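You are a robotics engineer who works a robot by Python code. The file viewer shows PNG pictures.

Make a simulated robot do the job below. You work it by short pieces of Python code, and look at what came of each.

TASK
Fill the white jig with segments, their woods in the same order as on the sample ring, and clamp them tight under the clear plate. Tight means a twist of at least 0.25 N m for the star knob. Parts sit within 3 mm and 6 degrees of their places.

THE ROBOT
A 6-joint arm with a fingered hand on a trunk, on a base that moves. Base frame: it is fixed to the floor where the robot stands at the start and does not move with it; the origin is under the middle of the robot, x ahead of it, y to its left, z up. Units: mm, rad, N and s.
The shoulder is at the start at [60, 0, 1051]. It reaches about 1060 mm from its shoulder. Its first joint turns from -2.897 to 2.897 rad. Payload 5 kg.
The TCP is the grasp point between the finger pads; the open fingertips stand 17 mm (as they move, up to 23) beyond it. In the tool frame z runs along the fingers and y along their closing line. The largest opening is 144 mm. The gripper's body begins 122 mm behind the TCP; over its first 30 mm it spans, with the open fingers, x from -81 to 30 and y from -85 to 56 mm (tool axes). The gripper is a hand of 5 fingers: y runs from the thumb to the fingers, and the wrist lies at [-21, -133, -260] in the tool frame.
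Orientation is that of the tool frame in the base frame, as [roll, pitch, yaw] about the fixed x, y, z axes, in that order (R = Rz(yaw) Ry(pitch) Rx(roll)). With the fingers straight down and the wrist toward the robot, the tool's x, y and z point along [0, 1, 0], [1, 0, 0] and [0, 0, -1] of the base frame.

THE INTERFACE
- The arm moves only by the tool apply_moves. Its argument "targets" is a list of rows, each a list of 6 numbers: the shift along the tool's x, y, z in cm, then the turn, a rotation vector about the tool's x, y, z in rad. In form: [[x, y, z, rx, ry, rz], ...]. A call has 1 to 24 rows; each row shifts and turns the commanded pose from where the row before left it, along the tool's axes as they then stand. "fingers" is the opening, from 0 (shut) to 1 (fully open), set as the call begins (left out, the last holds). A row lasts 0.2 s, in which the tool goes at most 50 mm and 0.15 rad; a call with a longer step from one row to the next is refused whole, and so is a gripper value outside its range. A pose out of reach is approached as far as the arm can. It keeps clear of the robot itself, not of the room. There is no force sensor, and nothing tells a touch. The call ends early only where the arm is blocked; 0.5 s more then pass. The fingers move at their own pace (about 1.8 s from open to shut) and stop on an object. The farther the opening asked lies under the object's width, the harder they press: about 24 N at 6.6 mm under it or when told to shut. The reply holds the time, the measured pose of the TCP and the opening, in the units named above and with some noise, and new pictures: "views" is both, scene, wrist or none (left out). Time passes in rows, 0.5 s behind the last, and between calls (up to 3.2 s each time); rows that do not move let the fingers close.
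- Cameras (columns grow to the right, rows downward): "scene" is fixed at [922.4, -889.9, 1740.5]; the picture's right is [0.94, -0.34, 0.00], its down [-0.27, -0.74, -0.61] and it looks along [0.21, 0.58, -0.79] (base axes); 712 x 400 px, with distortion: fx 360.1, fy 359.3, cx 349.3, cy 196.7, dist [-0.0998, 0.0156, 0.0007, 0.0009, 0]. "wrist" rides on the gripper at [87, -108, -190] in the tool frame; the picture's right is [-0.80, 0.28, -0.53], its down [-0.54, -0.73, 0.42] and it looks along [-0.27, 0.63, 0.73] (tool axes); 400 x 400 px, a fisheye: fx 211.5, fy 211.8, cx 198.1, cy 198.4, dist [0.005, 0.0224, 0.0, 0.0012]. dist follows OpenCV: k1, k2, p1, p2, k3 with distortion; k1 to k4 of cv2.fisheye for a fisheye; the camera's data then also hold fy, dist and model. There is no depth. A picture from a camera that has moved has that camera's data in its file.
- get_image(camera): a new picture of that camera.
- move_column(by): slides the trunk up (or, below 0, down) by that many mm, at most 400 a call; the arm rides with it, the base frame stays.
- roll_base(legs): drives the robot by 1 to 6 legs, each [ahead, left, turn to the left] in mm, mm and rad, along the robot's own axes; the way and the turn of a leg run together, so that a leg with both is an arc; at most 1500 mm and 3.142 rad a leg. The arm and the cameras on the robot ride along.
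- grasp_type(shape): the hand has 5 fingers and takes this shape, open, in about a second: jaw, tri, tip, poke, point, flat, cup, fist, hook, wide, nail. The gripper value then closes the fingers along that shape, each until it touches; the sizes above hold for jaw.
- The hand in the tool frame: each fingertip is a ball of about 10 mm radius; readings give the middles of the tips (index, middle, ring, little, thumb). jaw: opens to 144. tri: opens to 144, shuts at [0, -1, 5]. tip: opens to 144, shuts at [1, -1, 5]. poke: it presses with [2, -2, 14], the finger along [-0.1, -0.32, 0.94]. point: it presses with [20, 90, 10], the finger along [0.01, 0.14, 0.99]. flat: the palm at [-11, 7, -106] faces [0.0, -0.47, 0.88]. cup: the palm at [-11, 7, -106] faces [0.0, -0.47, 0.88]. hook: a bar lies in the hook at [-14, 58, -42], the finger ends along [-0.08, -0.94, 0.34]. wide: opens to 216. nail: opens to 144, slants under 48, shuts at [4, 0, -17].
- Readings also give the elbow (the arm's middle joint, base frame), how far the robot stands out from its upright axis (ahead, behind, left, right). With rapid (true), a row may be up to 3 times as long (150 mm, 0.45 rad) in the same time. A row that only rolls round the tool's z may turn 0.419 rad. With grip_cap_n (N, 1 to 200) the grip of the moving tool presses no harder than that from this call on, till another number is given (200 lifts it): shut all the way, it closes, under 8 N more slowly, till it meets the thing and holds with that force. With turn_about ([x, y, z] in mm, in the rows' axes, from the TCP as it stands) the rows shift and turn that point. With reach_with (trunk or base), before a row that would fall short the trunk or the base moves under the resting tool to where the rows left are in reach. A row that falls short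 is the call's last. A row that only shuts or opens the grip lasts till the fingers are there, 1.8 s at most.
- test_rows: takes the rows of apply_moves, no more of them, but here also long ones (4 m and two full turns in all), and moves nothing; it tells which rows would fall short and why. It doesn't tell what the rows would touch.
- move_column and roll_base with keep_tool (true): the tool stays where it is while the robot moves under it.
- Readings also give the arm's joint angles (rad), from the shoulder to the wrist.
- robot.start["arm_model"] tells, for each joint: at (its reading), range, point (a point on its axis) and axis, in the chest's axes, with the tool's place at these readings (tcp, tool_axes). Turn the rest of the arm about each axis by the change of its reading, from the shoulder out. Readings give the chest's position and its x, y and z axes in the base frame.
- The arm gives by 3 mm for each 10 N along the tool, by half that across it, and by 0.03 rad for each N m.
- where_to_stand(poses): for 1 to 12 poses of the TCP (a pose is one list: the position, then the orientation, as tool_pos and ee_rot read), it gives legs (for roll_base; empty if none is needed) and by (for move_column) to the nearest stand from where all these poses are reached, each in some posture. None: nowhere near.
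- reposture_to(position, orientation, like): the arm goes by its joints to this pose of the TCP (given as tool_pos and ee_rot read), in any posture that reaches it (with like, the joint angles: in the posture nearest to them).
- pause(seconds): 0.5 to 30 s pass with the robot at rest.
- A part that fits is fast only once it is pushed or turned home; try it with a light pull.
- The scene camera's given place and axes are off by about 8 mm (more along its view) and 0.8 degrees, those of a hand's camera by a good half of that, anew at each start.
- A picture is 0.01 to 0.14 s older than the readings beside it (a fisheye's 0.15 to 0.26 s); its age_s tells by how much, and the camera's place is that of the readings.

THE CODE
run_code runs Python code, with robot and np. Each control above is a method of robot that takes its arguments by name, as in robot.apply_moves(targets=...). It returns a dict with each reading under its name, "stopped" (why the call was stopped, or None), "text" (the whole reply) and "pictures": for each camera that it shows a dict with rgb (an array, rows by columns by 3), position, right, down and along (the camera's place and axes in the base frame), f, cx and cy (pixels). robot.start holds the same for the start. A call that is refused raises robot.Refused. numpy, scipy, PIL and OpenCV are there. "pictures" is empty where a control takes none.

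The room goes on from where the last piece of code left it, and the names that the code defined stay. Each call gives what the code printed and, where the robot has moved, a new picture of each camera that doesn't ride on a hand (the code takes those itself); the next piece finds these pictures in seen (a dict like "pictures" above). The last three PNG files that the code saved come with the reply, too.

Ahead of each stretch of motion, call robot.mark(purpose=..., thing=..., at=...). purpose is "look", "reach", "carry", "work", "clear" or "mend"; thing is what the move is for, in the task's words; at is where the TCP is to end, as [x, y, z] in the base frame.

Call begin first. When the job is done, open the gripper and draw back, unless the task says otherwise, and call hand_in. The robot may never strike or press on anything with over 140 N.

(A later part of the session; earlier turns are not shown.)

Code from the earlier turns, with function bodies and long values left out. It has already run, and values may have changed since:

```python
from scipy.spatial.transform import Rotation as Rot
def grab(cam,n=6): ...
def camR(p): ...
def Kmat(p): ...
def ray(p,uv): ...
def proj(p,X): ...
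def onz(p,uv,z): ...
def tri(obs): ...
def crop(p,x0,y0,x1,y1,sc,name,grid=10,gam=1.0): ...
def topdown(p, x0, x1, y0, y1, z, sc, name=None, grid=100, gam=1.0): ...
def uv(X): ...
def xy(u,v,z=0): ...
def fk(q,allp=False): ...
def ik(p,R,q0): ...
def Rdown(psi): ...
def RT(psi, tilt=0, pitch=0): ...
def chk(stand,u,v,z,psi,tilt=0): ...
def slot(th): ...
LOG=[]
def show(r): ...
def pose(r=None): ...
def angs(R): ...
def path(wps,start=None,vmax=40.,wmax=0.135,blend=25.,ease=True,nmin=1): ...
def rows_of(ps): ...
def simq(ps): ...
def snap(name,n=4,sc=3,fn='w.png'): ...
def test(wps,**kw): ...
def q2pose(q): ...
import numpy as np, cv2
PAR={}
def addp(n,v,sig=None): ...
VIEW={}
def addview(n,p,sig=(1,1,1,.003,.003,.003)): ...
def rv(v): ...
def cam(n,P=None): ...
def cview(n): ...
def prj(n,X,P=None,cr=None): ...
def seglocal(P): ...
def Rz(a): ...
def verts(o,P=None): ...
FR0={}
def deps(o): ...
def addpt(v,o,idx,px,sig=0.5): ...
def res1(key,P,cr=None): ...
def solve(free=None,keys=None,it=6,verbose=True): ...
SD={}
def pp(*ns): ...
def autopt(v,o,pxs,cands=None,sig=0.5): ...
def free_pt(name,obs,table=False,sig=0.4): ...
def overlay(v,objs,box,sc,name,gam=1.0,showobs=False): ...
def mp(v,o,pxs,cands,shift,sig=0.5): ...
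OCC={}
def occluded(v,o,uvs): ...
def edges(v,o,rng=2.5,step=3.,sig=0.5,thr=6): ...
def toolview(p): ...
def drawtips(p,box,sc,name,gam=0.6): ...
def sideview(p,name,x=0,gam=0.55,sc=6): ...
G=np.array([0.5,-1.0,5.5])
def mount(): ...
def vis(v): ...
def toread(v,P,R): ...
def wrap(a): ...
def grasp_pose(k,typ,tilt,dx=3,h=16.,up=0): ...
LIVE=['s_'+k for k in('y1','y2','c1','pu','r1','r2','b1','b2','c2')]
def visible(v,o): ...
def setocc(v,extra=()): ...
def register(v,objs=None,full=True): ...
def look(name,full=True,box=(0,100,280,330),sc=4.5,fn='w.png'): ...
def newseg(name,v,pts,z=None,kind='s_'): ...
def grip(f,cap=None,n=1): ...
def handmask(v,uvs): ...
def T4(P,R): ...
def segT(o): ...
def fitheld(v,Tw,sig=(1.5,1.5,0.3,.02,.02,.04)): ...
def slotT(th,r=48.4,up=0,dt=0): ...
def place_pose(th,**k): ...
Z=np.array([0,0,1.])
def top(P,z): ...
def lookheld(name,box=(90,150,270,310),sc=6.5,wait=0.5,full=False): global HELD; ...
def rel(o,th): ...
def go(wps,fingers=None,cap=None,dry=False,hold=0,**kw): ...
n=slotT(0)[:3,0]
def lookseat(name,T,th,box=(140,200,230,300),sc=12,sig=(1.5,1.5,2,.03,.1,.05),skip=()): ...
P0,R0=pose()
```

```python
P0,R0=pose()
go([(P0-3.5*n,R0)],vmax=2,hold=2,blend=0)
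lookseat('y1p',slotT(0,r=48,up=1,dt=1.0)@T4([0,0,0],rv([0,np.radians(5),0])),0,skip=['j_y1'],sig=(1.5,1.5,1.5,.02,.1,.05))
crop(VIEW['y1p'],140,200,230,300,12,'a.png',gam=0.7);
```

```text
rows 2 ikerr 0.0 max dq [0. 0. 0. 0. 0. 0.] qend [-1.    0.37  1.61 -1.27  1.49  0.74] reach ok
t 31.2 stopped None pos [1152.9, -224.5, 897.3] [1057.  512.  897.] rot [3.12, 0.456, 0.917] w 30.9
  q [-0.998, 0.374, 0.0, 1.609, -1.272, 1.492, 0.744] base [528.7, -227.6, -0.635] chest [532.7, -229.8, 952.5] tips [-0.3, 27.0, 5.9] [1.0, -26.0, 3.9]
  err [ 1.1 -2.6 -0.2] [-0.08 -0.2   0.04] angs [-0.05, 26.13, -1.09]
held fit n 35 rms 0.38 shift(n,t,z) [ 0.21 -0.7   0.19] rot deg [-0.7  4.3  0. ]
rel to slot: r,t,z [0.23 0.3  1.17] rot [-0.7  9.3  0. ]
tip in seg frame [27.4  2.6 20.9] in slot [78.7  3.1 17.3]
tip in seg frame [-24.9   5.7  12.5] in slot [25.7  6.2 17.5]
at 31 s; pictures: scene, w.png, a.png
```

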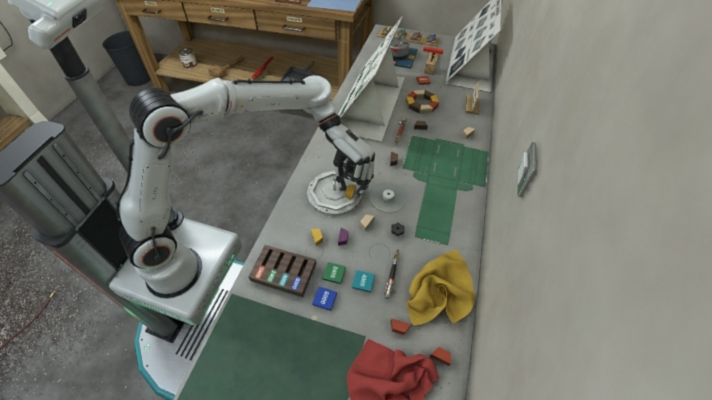

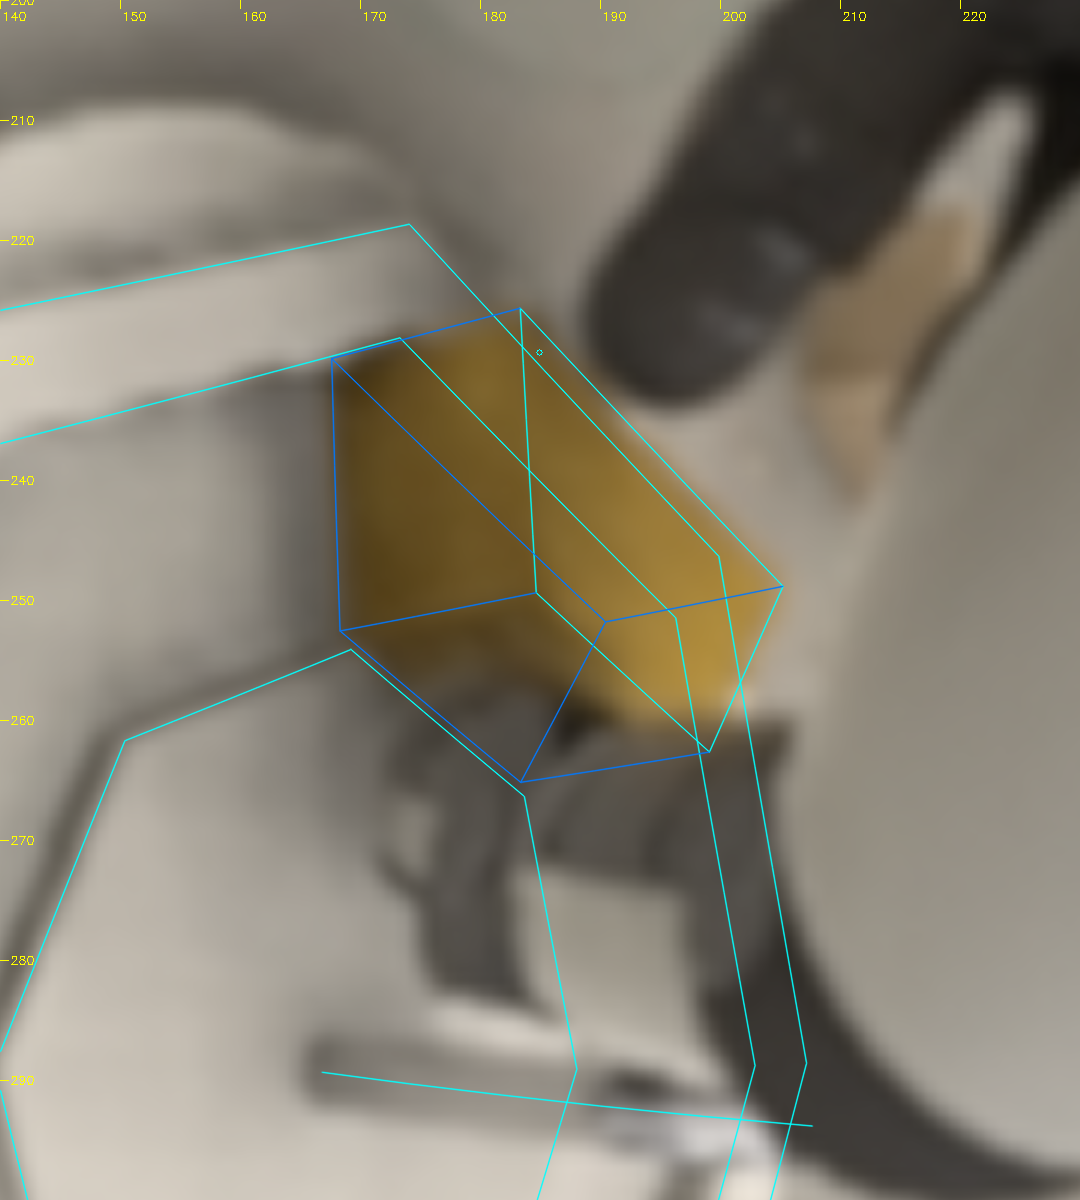

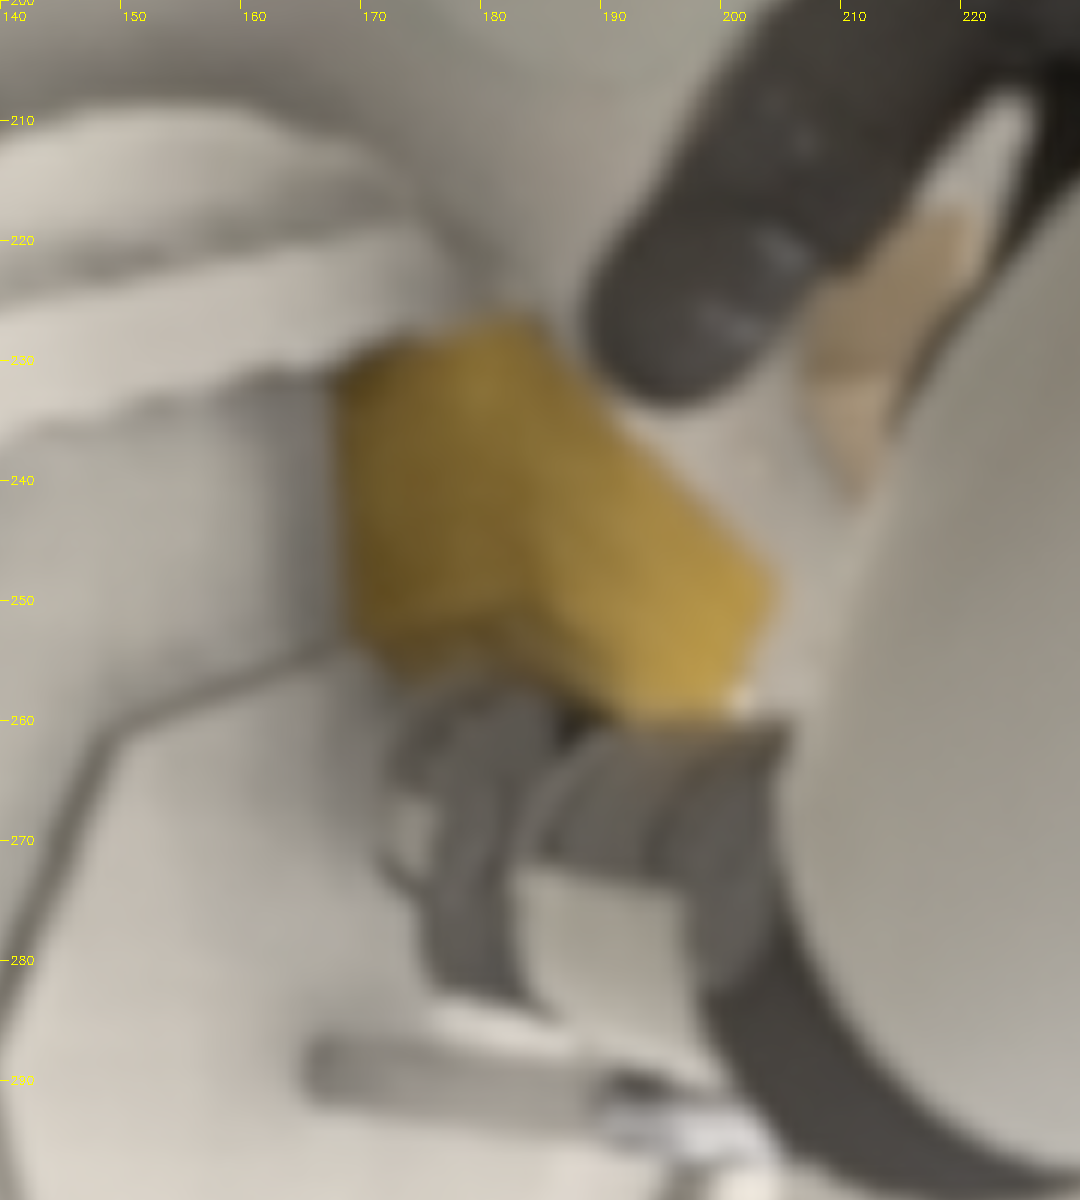

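```python
f,_=fitheld('y1p',slotT(0,r=47.7,up=2.1,dt=1.0)@T4([0,0,0],rv([0,np.radians(10),0])),sig=(1.5,1.5,0.2,.01,.05,.04));Tr=rel(f,0)
Ts=slotT(0,r=48+Tr[0,3],up=2.1,dt=Tr[1,3])@T4([0,0,0],rv([0,np.radians(10),0]))
def handon(Ts,typ,tilt,dx=3,h=16.,dn=0):
    # tool pose for a pinch on a segment with pose Ts
    Rl=Rdown(0 if typ=='I' else np.pi);R=Rl@Rot.from_euler('y',-np.radians(tilt)).as_matrix()
    c=np.array([dn,0,h])+dx*Rl[:,0]
    T=Ts@T4(c-R@G,R);return T[:3,3],T[:3,:3]
P,R=handon(Ts,'I',25,dx=3,h=17,dn=0.3);print(angs(R),(P-vis('y1p')[0]).round(1))
robot.mark(purpose='mend',thing='yellow segment',at=[float(a) for a in P])
go([toread('y1p',P,R)],vmax=5,wmax=0.06,hold=0)
r=grip(0,12,n=2)
lookseat('y1q',Ts,0,skip=['j_y1'],sig=(1.5,1.5,0.4,.02,.1,.05))
```

```text
held fit n 35 rms 0.56 shift(n,t,z) [-0.17  0.47 -0.04] rot deg [ 0.6 -0.4  0.6]
rel to slot: r,t,z [-0.48  1.47  2.09] rot [0.6 9.6 0.6]
(np.float64(1.02), np.float64(24.94), np.float64(9.84)) [ 0.7 -0.7  1.8]
rows 5 ikerr 0.0 max dq [0.02 0.01 0.03 0.05 0.01 0.07] qend [-0.92  0.41  1.49 -1.09  1.52  0.49] reach ok
t 32.7 stopped None pos [1153.0, -222.6, 897.0] [1056.  514.  897.] rot [-2.958, 0.431, 1.016] w 32.3
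  q [-0.925, 0.412, 0.0, 1.496, -1.096, 1.522, 0.508] base [528.7, -227.6, -0.635] chest [532.9, -229.8, 952.5] tips [-0.3, 27.0, 5.9] [-0.5, -27.9, 4.6]
  err [-0.6  2.6 -2.1] [-0.33 -0.36 -0.37] angs [0.65, 25.01, 9.39]
t 38.2 stopped None pos [1153.2, -224.2, 897.8] [1057.  513.  898.] rot [-2.957, 0.431, 1.016] w 29.2
  q [-0.925, 0.41, 0.0, 1.499, -1.096, 1.522, 0.51] base [528.7, -227.6, -0.635] chest [532.9, -229.8, 952.4] tips [0.2, 26.8, 4.3] [-0.2, -20.9, 4.4]
held fit n 28 rms 0.35 shift(n,t,z) [ 0.65 -1.64  0.34] rot deg [-0.5  2.5  0. ]
rel to slot: r,t,z [ 0.23 -0.18  2.32] rot [-0.5 12.5  0. ]
tip in seg frame [25.9  4.3 17. ] in slot [77.2  4.3 13.3]
tip in seg frame [-21.7   4.1  14.5] in slot [30.2  4.  21.2]
at 39 s; pictures: scene, w.png
```

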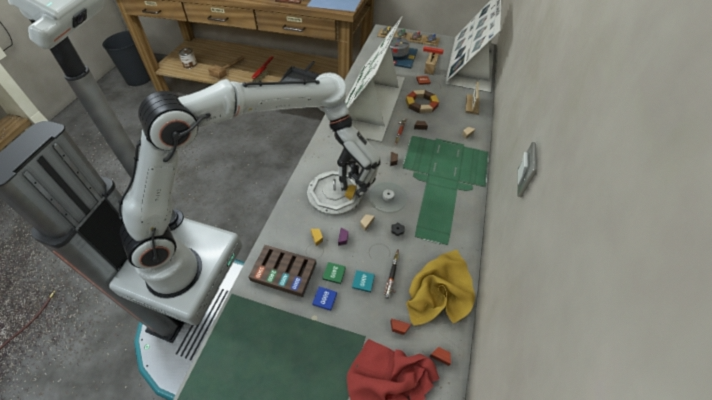

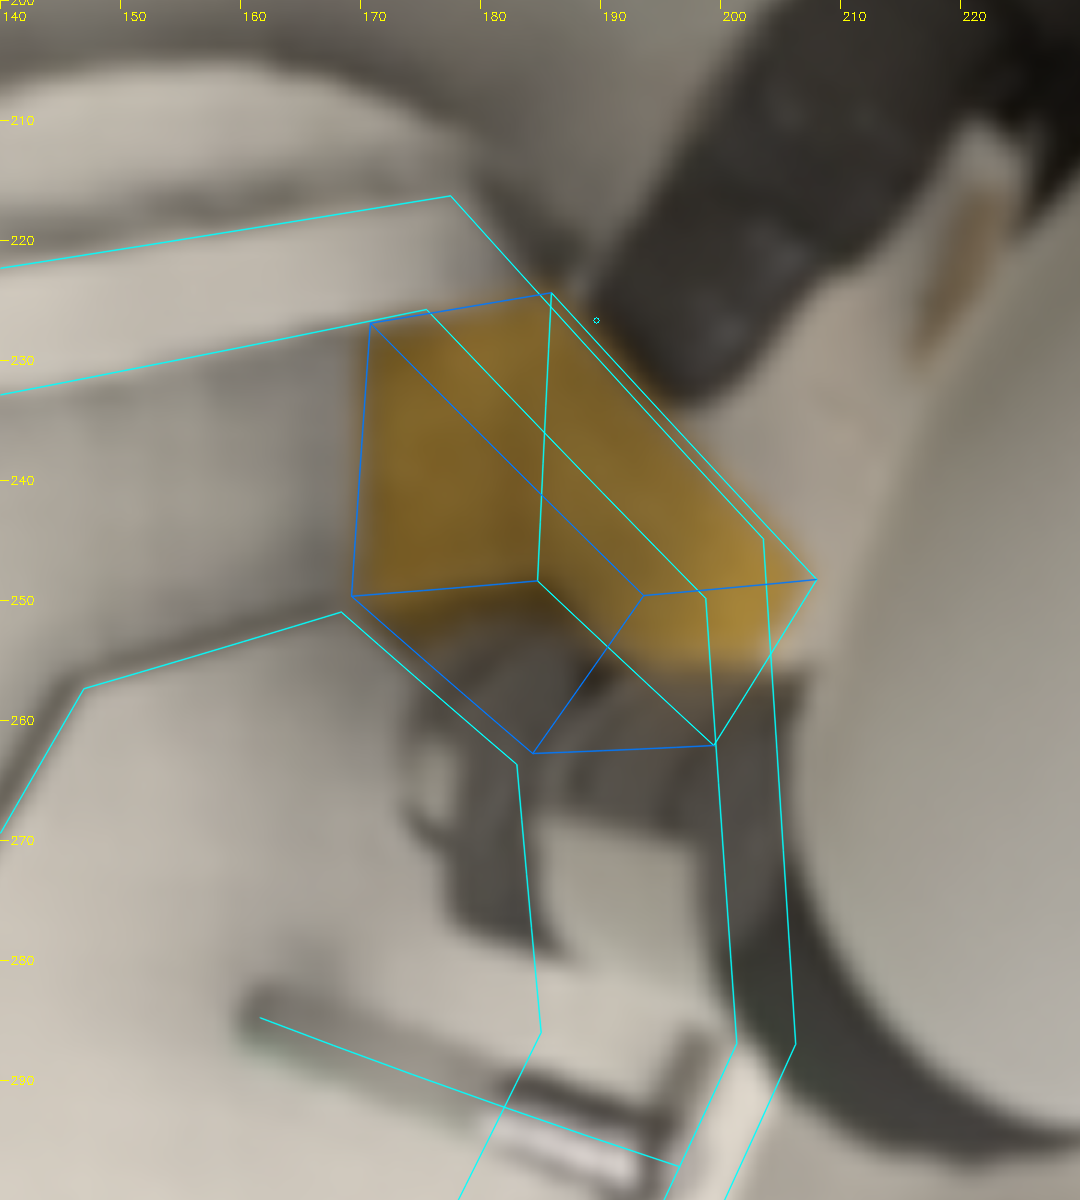

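```python
def about(P,R,c,rvec):
    Q=rv(rvec);return c+Q@(P-c),Q@R
P0,R0=pose();tv=slotT(0)[:3,1]
c=P0+R0@np.array(LOG[-1]['fingertips'][4])
go([about(P0,R0,c,-np.radians(3.8)*tv)],wmax=0.03,hold=4)
lookseat('y1r',Ts,0,skip=['j_y1'],sig=(1.5,1.5,0.4,.02,.1,.05))
```

```text
rows 4 ikerr 0.0 max dq [0.01 0.01 0.02 0.02 0.01 0.03] qend [-0.95  0.39  1.55 -1.15  1.5   0.59] reach ok
t 42.8 stopped None pos [1152.6, -223.4, 898.6] [1056.  513.  899.] rot [-3.023, 0.436, 0.989] w 24.1
  q [-0.949, 0.389, 0.0, 1.543, -1.143, 1.497, 0.585] base [528.7, -227.6, -0.635] chest [532.8, -229.7, 952.4] tips [-0.4, 21.7, 5.2] [-0.1, -17.7, 4.2]
  err [-0.5  0.8 -0.6] [0.14 0.34 0.04] angs [0.65, 25.11, 6.06]
held fit n 27 rms 0.41 shift(n,t,z) [ 1.39 -2.12  0.47] rot deg [-0.6  2.4 -0.2]
rel to slot: r,t,z [ 0.98 -0.65  2.32] rot [-0.6 12.4 -0.1]
tip in seg frame [19.1  4.3 18.1] in slot [71.5  3.7 15.9]
tip in seg frame [-20.1   5.   14.6] in slot [32.5  4.6 20.9]
at 43 s; pictures: scene, w.png
```

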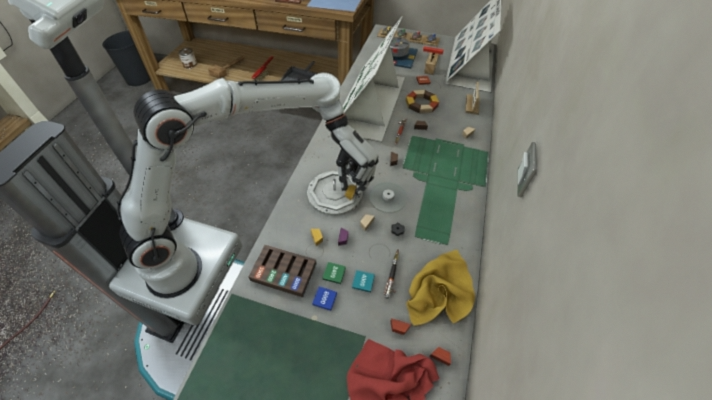

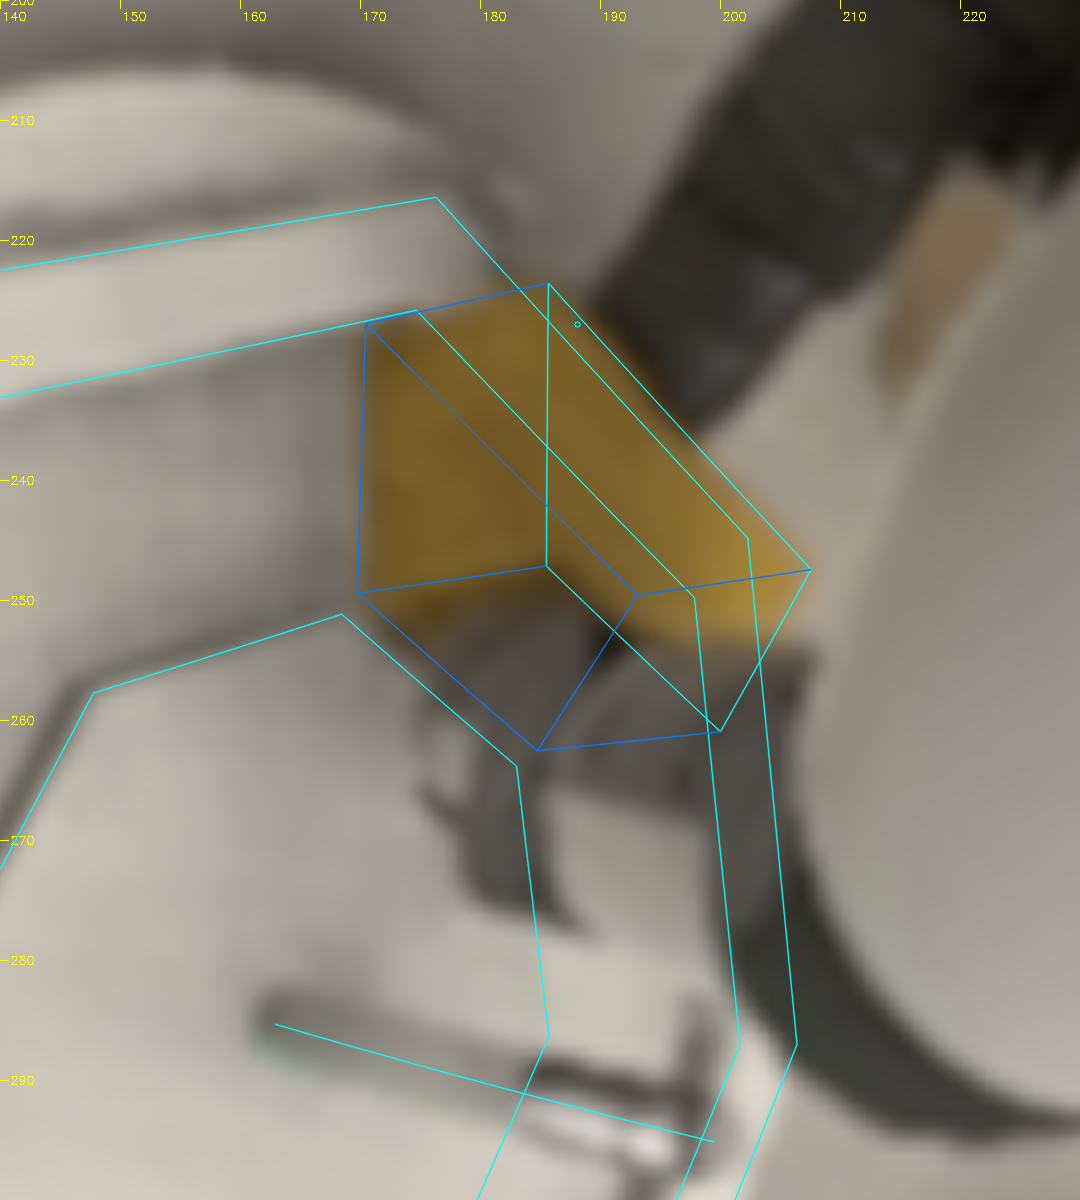

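```python
HELD=np.linalg.inv(T4(*vis('y1r')))@segT('f_y1r')
go([toread('y1r',*place_pose(0,up=9,r=47.8))],wmax=0.05,vmax=3,hold=3)
LIVE.remove('j_y1')
def lookheld(name,box=(90,150,270,310),sc=6.5,wait=0,full=False,sig=(1.5,1.5,0.3,.02,.02,.04)):
    global HELD
    if wait: show(robot.pause(seconds=wait))
    p=snap(name,n=6,fn=None);p['held']=True;addview(name,p,(2,2,2,.004,.004,.004))
    o='f_'+name;Tw=T4(*vis(name))@HELD;FR0[o]=Tw[:3,:3];addp(o,np.r_[Tw[:3,3],0,0,0])
    hull=cv2.convexHull(prj(name,verts(o)).astype(np.float32))
    objs=[q for q in ['jig']+LIVE if visible(name,q)]
    for rng in(4,3,2):
        setocc(name,[(o,hull)]);ns=[edges(name,q,rng=rng) for q in objs]
        solve(free=['v_'+name],keys=[(name,q,'e') for q in objs],it=3,verbose=False)
    if full: solve(it=2)
    print(dict(zip(objs,ns)));Pv,Rv=vis(name);print('vis-read',(Pv-p['P']).round(1),np.degrees(Rot.from_matrix(Rv@p['R'].T).as_rotvec()).round(2),'sd',SD['v_'+name][:3].round(2))
    OCC[name]=[];o,H2=fitheld(name,T4(Pv,Rv)@HELD,sig);HELD=H2
    for t in np.array(p['r']['fingertips'])[[0,4]]: print('tip in seg frame',(np.linalg.inv(HELD)@np.r_[t,1])[:3].round(1))
    overlay(name,[q for q in objs if q[0]=='j']+[o],box,sc,'w.png',gam=0.8)
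    return o
o=lookheld('y1s',box=(140,200,230,300),sc=12,sig=(3,3,1.0,.04,.08,.04));rel(o,0)
crop(VIEW['y1s'],140,200,230,300,12,'a.png',gam=0.7);
```

```text
rows 6 ikerr 0.0 max dq [0.02 0.02 0.04 0.05 0.02 0.06] qend [-1.04  0.31  1.7  -1.34  1.45  0.88] reach ok
t 44.7 stopped None pos [1148.0, -218.9, 905.9] [1050.  514.  906.] rot [3.022, 0.423, 0.891] w 23.1
  q [-1.037, 0.312, 0.0, 1.705, -1.344, 1.449, 0.878] base [528.7, -227.6, -0.635] chest [532.8, -229.6, 952.4] tips [0.9, 23.5, 5.1] [-0.1, -17.7, 4.2]
  err [-0.3  0.8  0.7] [ 0.1  -0.02 -0.05] angs [0.74, 24.37, -6.15]
{'jig': 168, 's_y2': 17, 's_c1': 0, 's_pu': 0, 's_b1': 41}
vis-read [ 1.9  0.9 -2.2] [-0.16 -0.13  0.02] sd [0.34 0.22 0.33]
held fit n 32 rms 0.15 shift(n,t,z) [0.38 0.29 0.21] rot deg [0.4 1.8 0.1]
tip in seg frame [20.   5.3 18.3]
tip in seg frame [-21.    4.9  13.7]
rel to slot: r,t,z [0.02 0.06 8.98] rot [ 0.3  1.7 -0.1]
at 45 s; pictures: scene, w.png, a.png
```

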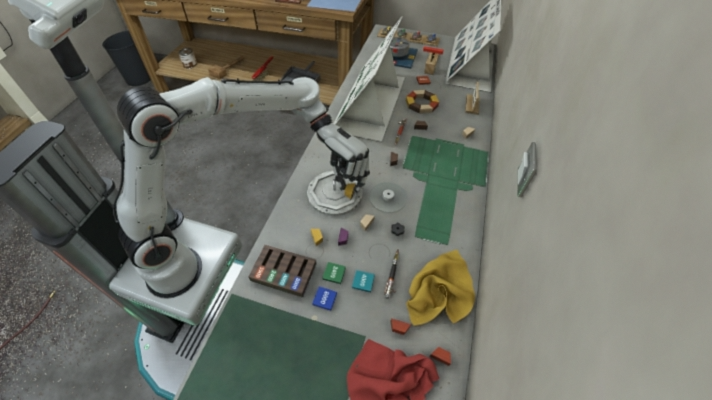

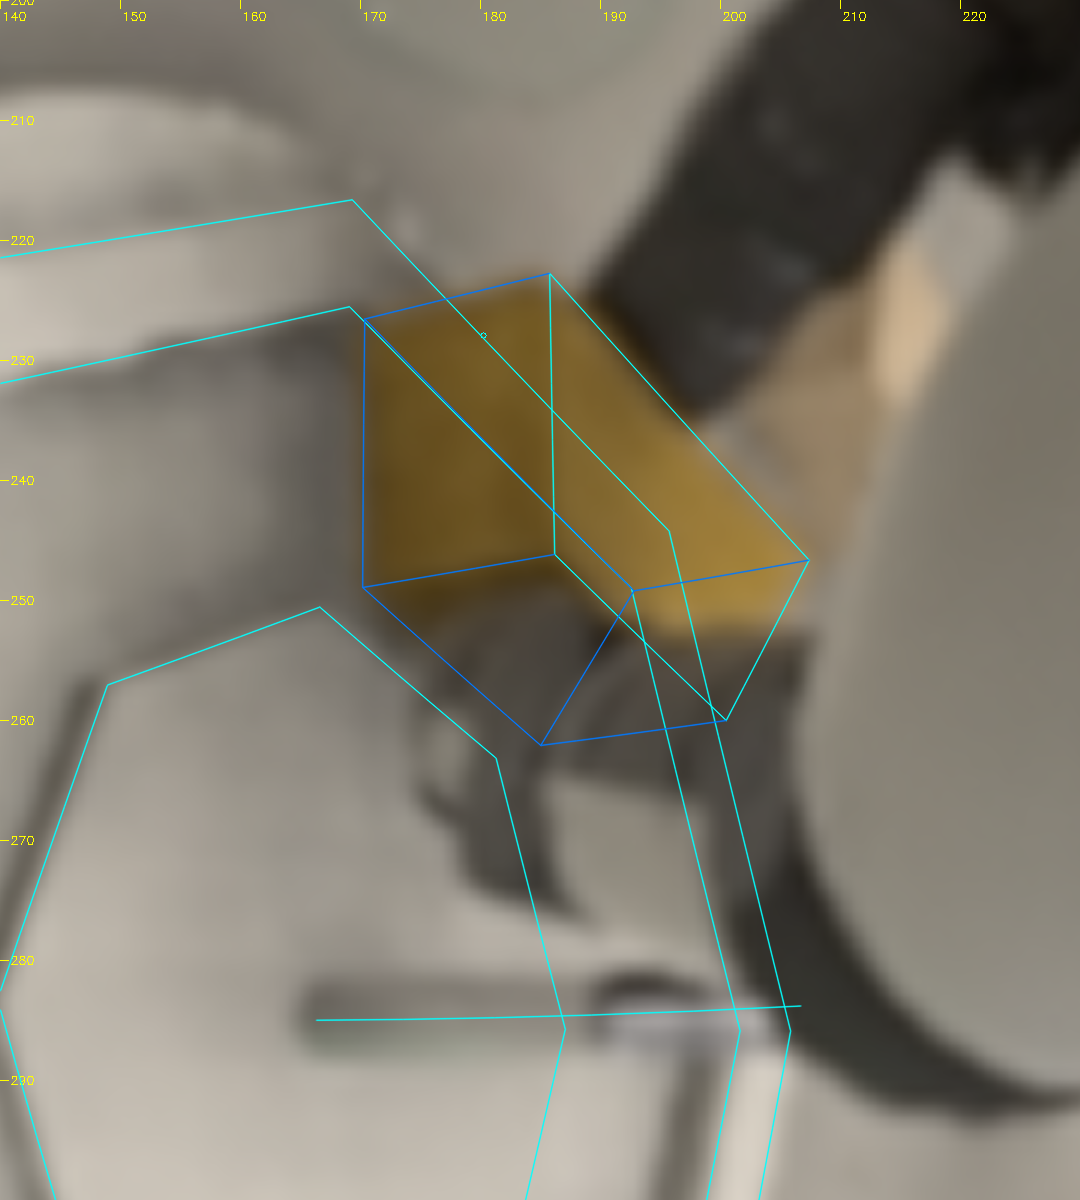

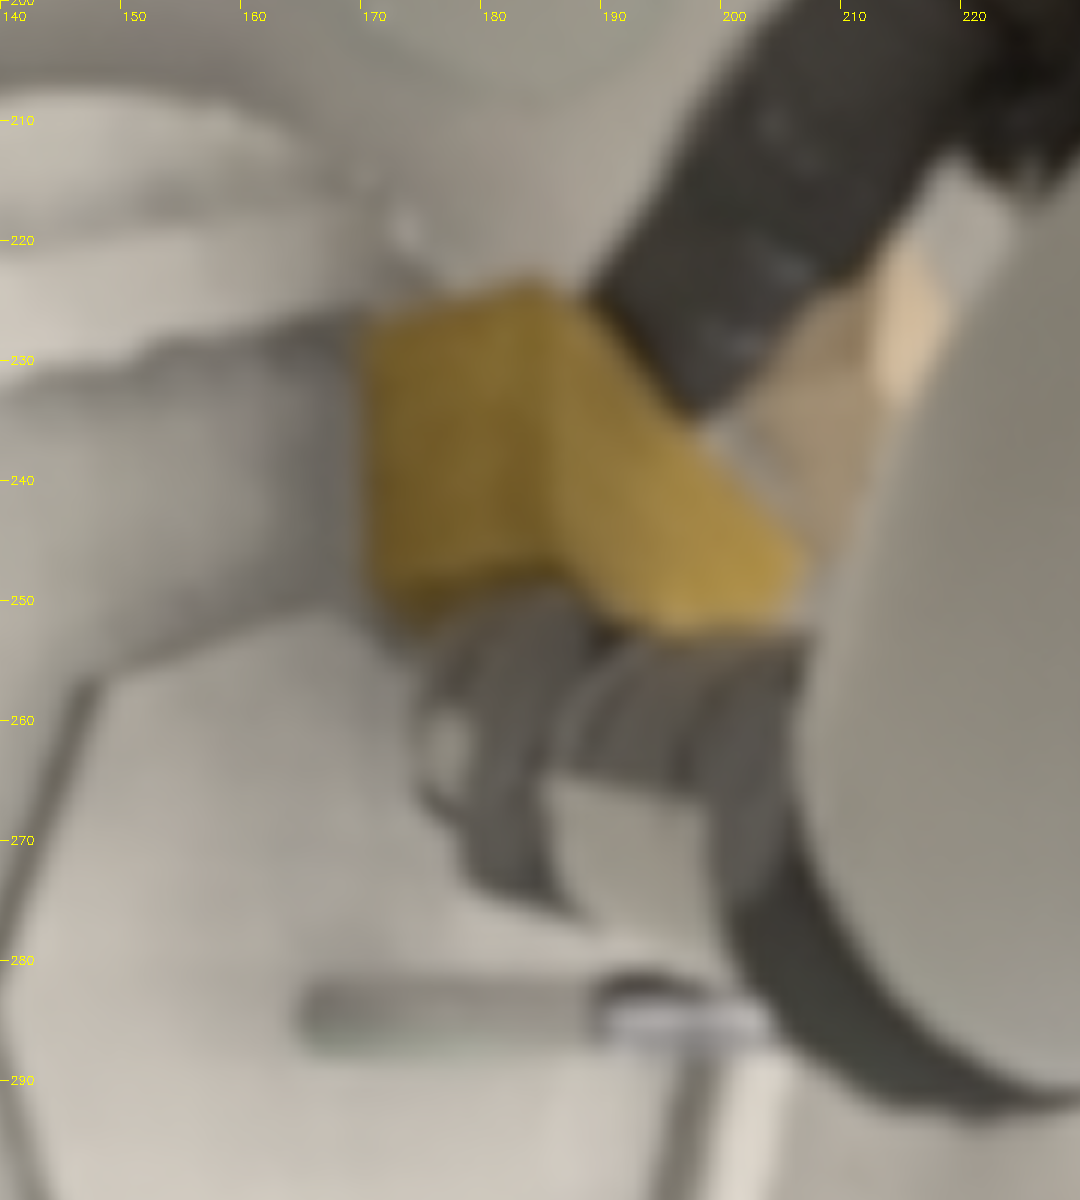

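```python
def rowsgo(wps,hold=0,fingers=None,sub=1):
    ps=[pose()]
    for w in wps:
        (pa,Ra)=ps[-1];pb,Rb=w;rvv=Rot.from_matrix(Ra.T@Rb).as_rotvec()
        for t in np.arange(1,sub+1)/sub: ps.append((pa+(pb-pa)*t,Ra@rv(rvv*t)))
    rows=rows_of(ps)+[[0.]*6]*hold
    a=dict(targets=rows)
    if fingers is not None: a['fingers']=fingers
    r=robot.apply_moves(**a);show(r);P,R=pose()
    print('  err',(P-ps[-1][0]).round(1),np.degrees(Rot.from_matrix(R@ps[-1][1].T).as_rotvec()).round(2))
    if r['stopped'] or any('out of reach' in k for k in r): print(r['text'])
    return r
v='y1s'
rowsgo([toread(v,*place_pose(0,up=u_,r=r_)) for r_,u_ in[(47.5,4.8),(50.0,4.0),(49.6,0.2)]],hold=2,sub=2)
o=lookheld('y1t',box=(140,200,230,300),sc=12,sig=(2,2,0.5,.04,.06,.04));rel(o,0)
```

```text
t 46.5 stopped None pos [1148.3, -219.2, 898.9] [1050.  514.  899.] rot [2.988, 0.427, 0.877] w 24.7
  q [-1.049, 0.321, 0.0, 1.723, -1.377, 1.445, 0.925] base [528.7, -227.6, -0.635] chest [532.5, -229.5, 952.5] tips [2.0, 23.5, 5.2] [-1.3, -17.1, 3.5]
  err [-0.5  0.2  1.9] [-0.07 -0.08 -0.05]
{'jig': 163, 's_y2': 17, 's_c1': 1, 's_pu': 0, 's_b1': 41}
vis-read [ 2.7  1.5 -1.3] [-0.07 -0.08  0.08] sd [0.32 0.19 0.31]
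held fit n 32 rms 0.26 shift(n,t,z) [ 0.06 -0.95  0.21] rot deg [0.2 2.4 2.1]
tip in seg frame [19.5  6.5 18.3]
tip in seg frame [-21.    5.8  13.8]
rel to slot: r,t,z [ 1.37 -0.08  3.22] rot [0.2 2.4 2.1]
at 47 s; pictures: scene, w.png
```

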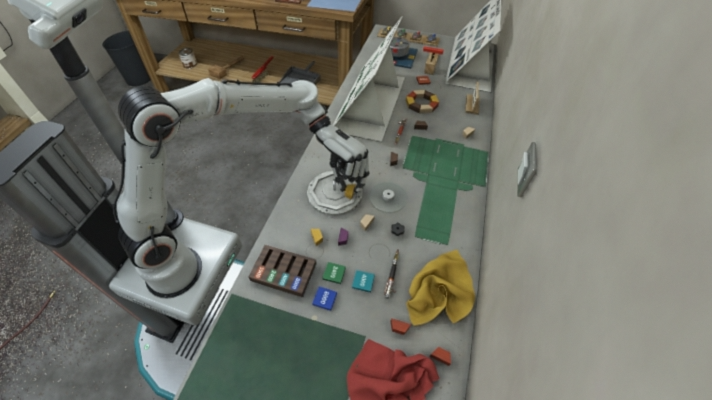

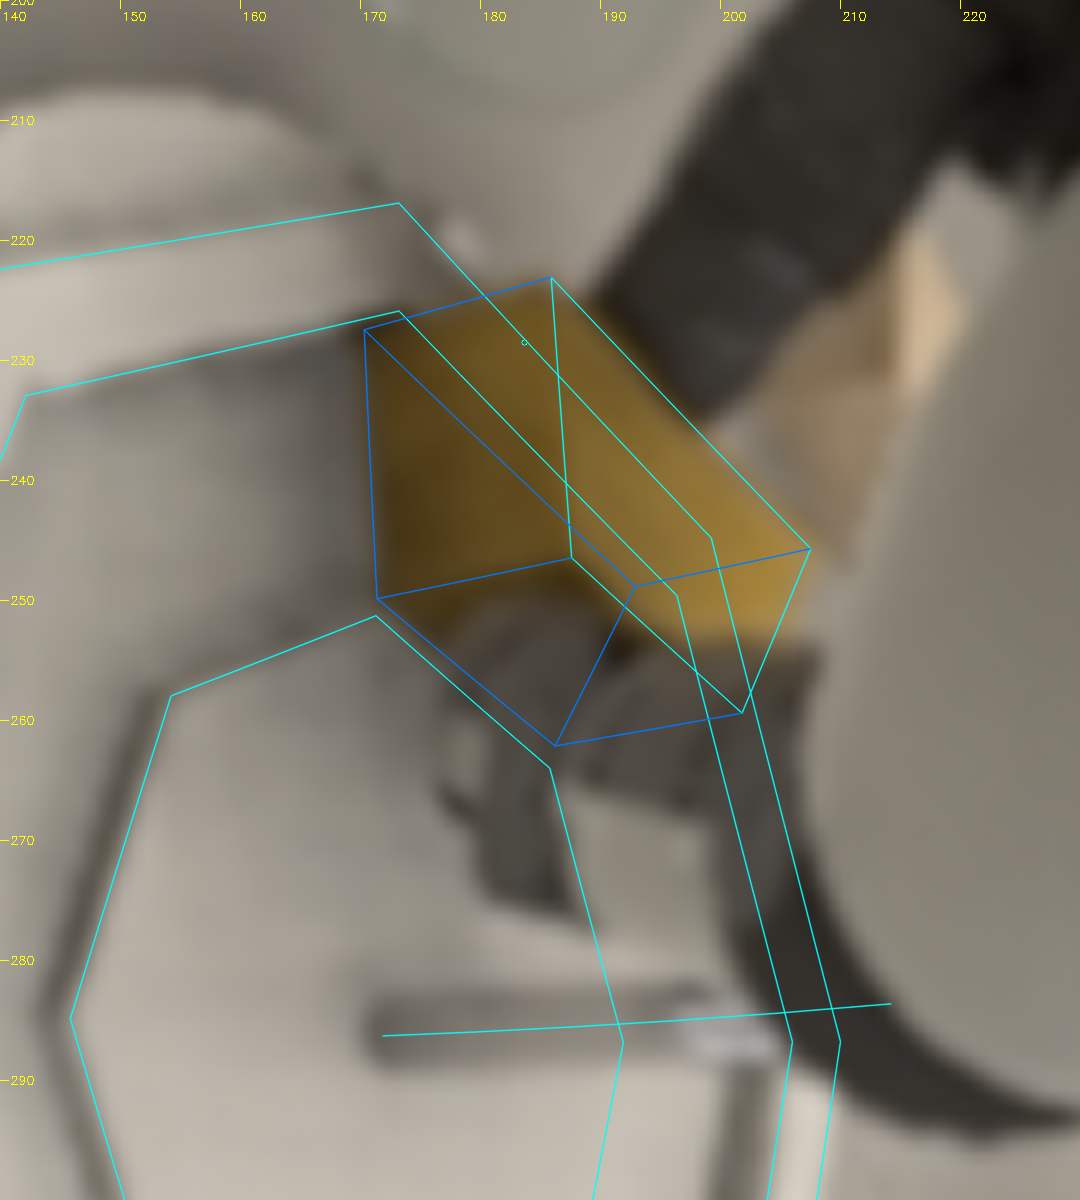

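```python
P0,R0=pose()
rowsgo([(P0+1.2*Z-0.6*n,R0)])
robot.mark(purpose='clear',thing='yellow segment',at=[float(a) for a in pose()[0]+[0,0,60]])
r=grip(0.225,n=2)
lookseat('y1u',slotT(0,r=48.2,up=0.3),0,sig=(1.5,1.5,1.5,.02,.1,.05))
crop(VIEW['y1u'],140,200,230,300,12,'a.png',gam=0.7);
```

```text
t 47.2 stopped None pos [1148.0, -219.6, 899.1] [1050.  513.  899.] rot [2.986, 0.427, 0.877] w 23.8
  q [-1.049, 0.319, 0.0, 1.724, -1.379, 1.445, 0.927] base [528.7, -227.6, -0.635] chest [532.6, -229.5, 952.4] tips [2.0, 23.5, 5.2] [-1.3, -17.1, 3.5]
  err [ 0.2 -0.8 -1. ] [-0.07 -0.08  0.05]
t 48.7 stopped None pos [1148.5, -220.3, 897.5] [1051.  513.  898.] rot [2.985, 0.428, 0.876] w 27.6
  q [-1.049, 0.323, 0.0, 1.723, -1.381, 1.445, 0.927] base [528.7, -227.6, -0.635] chest [532.7, -229.6, 952.5] tips [0.3, 24.4, 6.7] [-1.6, -19.8, 2.7]
held fit n 37 rms 0.45 shift(n,t,z) [ 1.09 -0.12  0.02] rot deg [ 0.4  0.4 -0.4]
rel to slot: r,t,z [ 1.29 -0.12  0.32] rot [ 0.4  0.4 -0.4]
tip in seg frame [22.   5.1 19.8] in slot [71.4  4.7 20. ]
tip in seg frame [-22.4   4.9  17.5] in slot [27.1  4.8 18. ]
at 49 s; pictures: scene, w.png, a.png
```

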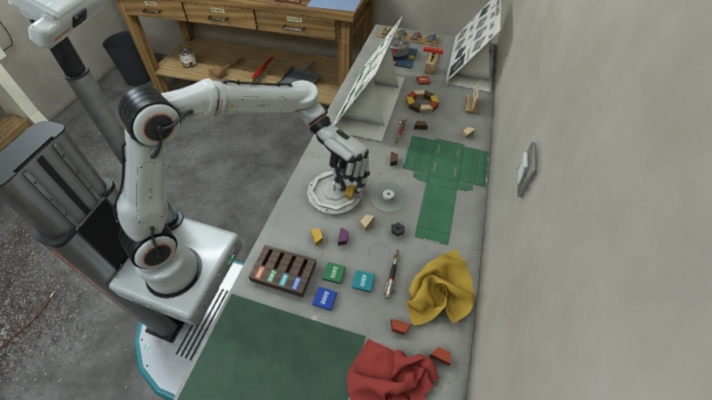

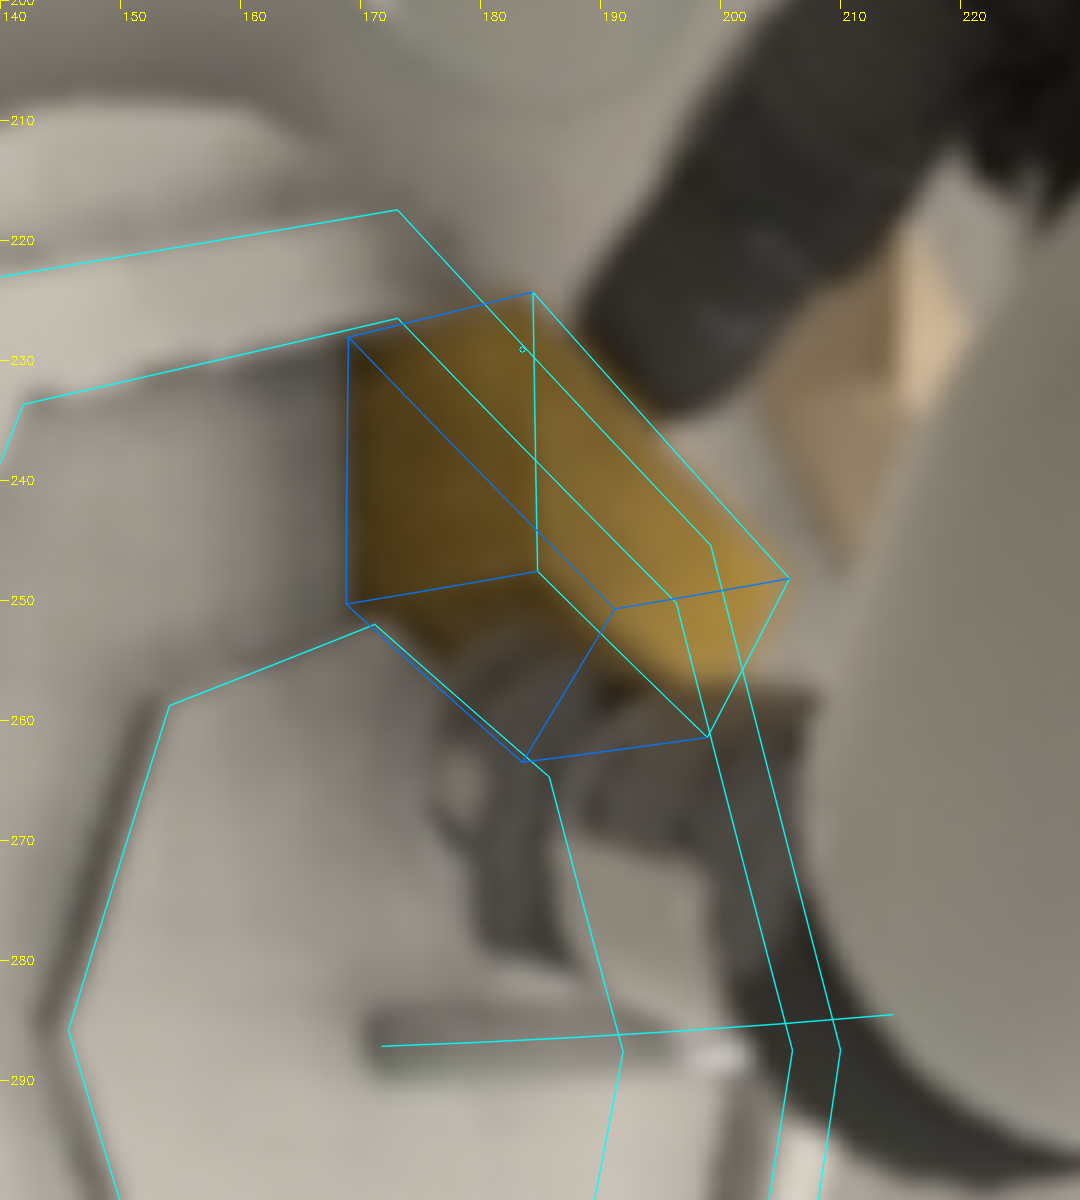

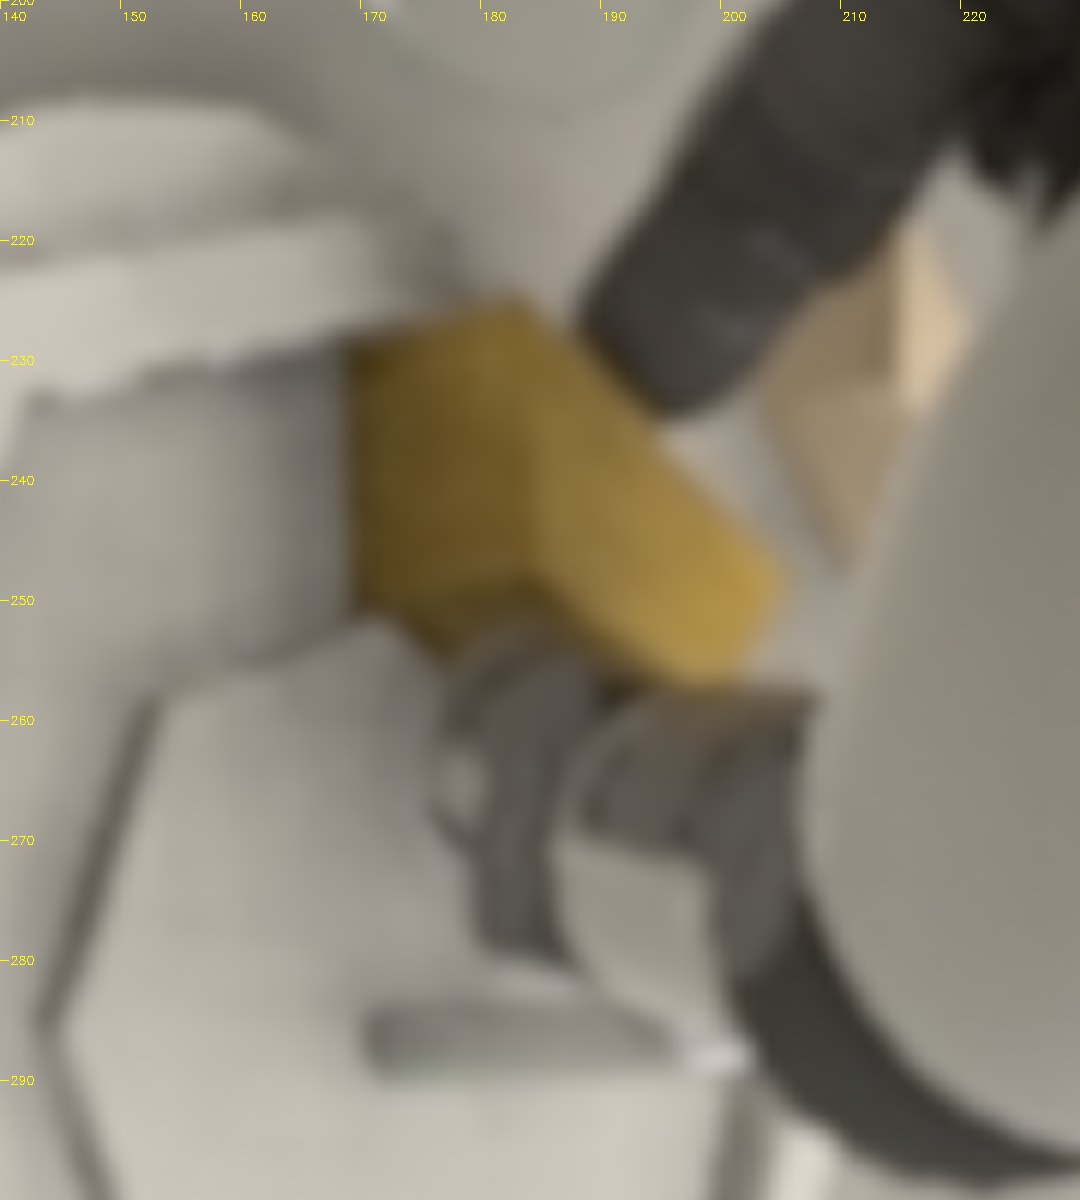

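```python
show(robot.pause(seconds=0.5))
addp('j_y1',[*slotT(0,r=48.6)[:2,3],PAR['jig'][2]]);LIVE.append('j_y1')
P,R=grasp_pose('y2','T',20,up=26);print(uv(P),angs(R))
P0,R0=pose();Pt,Rt=toread('y1u',P,R)
ps=go([(P0+12*Z,R0),(top(P0,955)+6*slotT(0)[:3,1],R0),(top(P0*0.5+Pt*0.5,960),RT(20,22)),(top(Pt,935),Rt),(Pt,Rt)],dry=True,blend=15)
```

```text
t 49.2 stopped None pos [1148.5, -220.5, 897.5] [1051.  513.  898.] rot [2.985, 0.428, 0.876] w 28.5
  q [-1.047, 0.323, 0.0, 1.723, -1.381, 1.445, 0.927] base [528.7, -227.6, -0.635] chest [532.7, -229.7, 952.4] tips [0.3, 24.4, 6.7] [-2.1, -21.0, 2.0]
[1012.  343.  908.] (np.float64(37.6), np.float64(20.0), np.float64(0.0))
rows 9 ikerr 0.0 max dq [0.11 0.13 0.14 0.18 0.17 0.22] qend [-0.62 -0.37  2.37 -0.7   0.61  0.09] reach ok
at 49 s; pictures: scene
```

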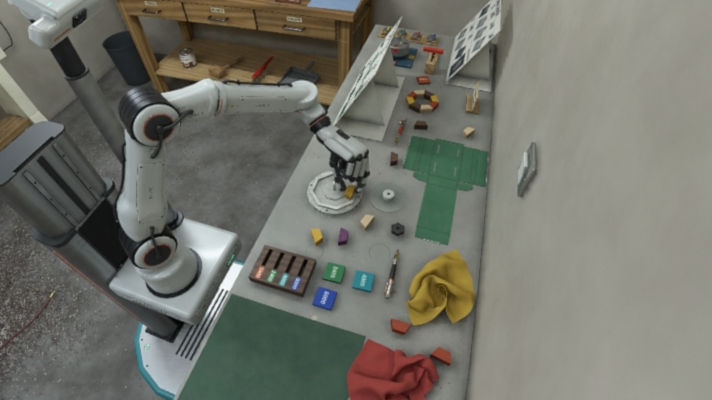

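```python
rowsgo([(P0+d*Z+s_*slotT(0)[:3,1],R0) for d,s_ in[(3,0),(9,0),(22,2),(42,5),(58,6)]])
robot.mark(purpose='reach',thing='second yellow segment',at=[float(a) for a in grasp_pose('y2','T',20)[0]])
go([(top(P0*0.5+Pt*0.5,960),RT(20,22)),(top(Pt,935),Rt),(Pt,Rt)],blend=15,fingers=0.31,hold=1)
look('y2a',box=(0,100,280,330));pp('zt','mw','sd','jd','jig','s_y2','j_y1');rel('j_y1',0)
```

```text
t 50.7 stopped None pos [1153.5, -216.0, 956.4] [1052.  519.  956.] rot [2.984, 0.428, 0.874] w 33.2
  q [-1.051, 0.283, 0.0, 1.63, -1.384, 1.546, 0.778] base [528.7, -227.6, -0.635] chest [532.8, -229.6, 952.4] tips [0.9, 26.5, 6.3] [0.1, -27.0, 3.9]
  err [ 1.5 -0.4  0.9] [-0.03 -0.04 -0.09]
rows 8 ikerr 0.0 max dq [0.11 0.12 0.13 0.18 0.16 0.21] qend [-0.62 -0.37  2.37 -0.7   0.61  0.09] reach ok
t 52.7 stopped None pos [1011.5, -335.1, 907.6] [1010.  339.  908.] rot [-3.138, 0.343, 1.59] w 44.7
  q [-0.613, -0.368, 0.0, 2.372, -0.672, 0.6, 0.066] base [528.7, -227.6, -0.635] chest [532.1, -230.1, 952.4] tips [-0.4, 31.9, 6.0] [-0.5, -34.2, 3.7]
  err [-0.6 -0.2 -0.8] [0.37 0.14 0.38] angs [37.9, 19.65, 0.19]
{'jig': 159, 's_y2': 36, 's_c1': 22, 's_pu': 15, 's_b1': 12, 'j_y1': 28}
n 6155 rms 0.39 mad 0.239
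vis-read [2.1 2.8 1.6] [ 0.   -0.03  0.14]
zt [860.62] +- [0.957]
mw [6.2141, 0.332, 5.6387, 0.0032, 0.001, 0.0053] +- [0.677, 0.611, 0.957, 0.002, 0.001, 0.001]
sd [48.59, 29.76, 23.93, 21.16] +- [0.158, 0.187, 0.089, 0.076]
jd [34.9, 61.21, 71.04, 77.9, 18.02, 21.02, 13.43, 67.45, 87.0] +- [0.085, 0.141, 0.163, 0.336, 0.14, 0.132, 0.53, 0.871, 10.0]
jig [1109.99, -197.16, -0.62] +- [0.534, 0.692, 0.002]
s_y2 [1014.57, -337.67, -3.14] +- [0.653, 0.807, 0.005]
j_y1 [1150.58, -225.95, -0.63] +- [0.968, 0.784, 0.028]
rel to slot: r,t,z [1.76 0.36 0.  ] rot [ 0.   0.  -0.3]
at 53 s; pictures: scene, w.png
```

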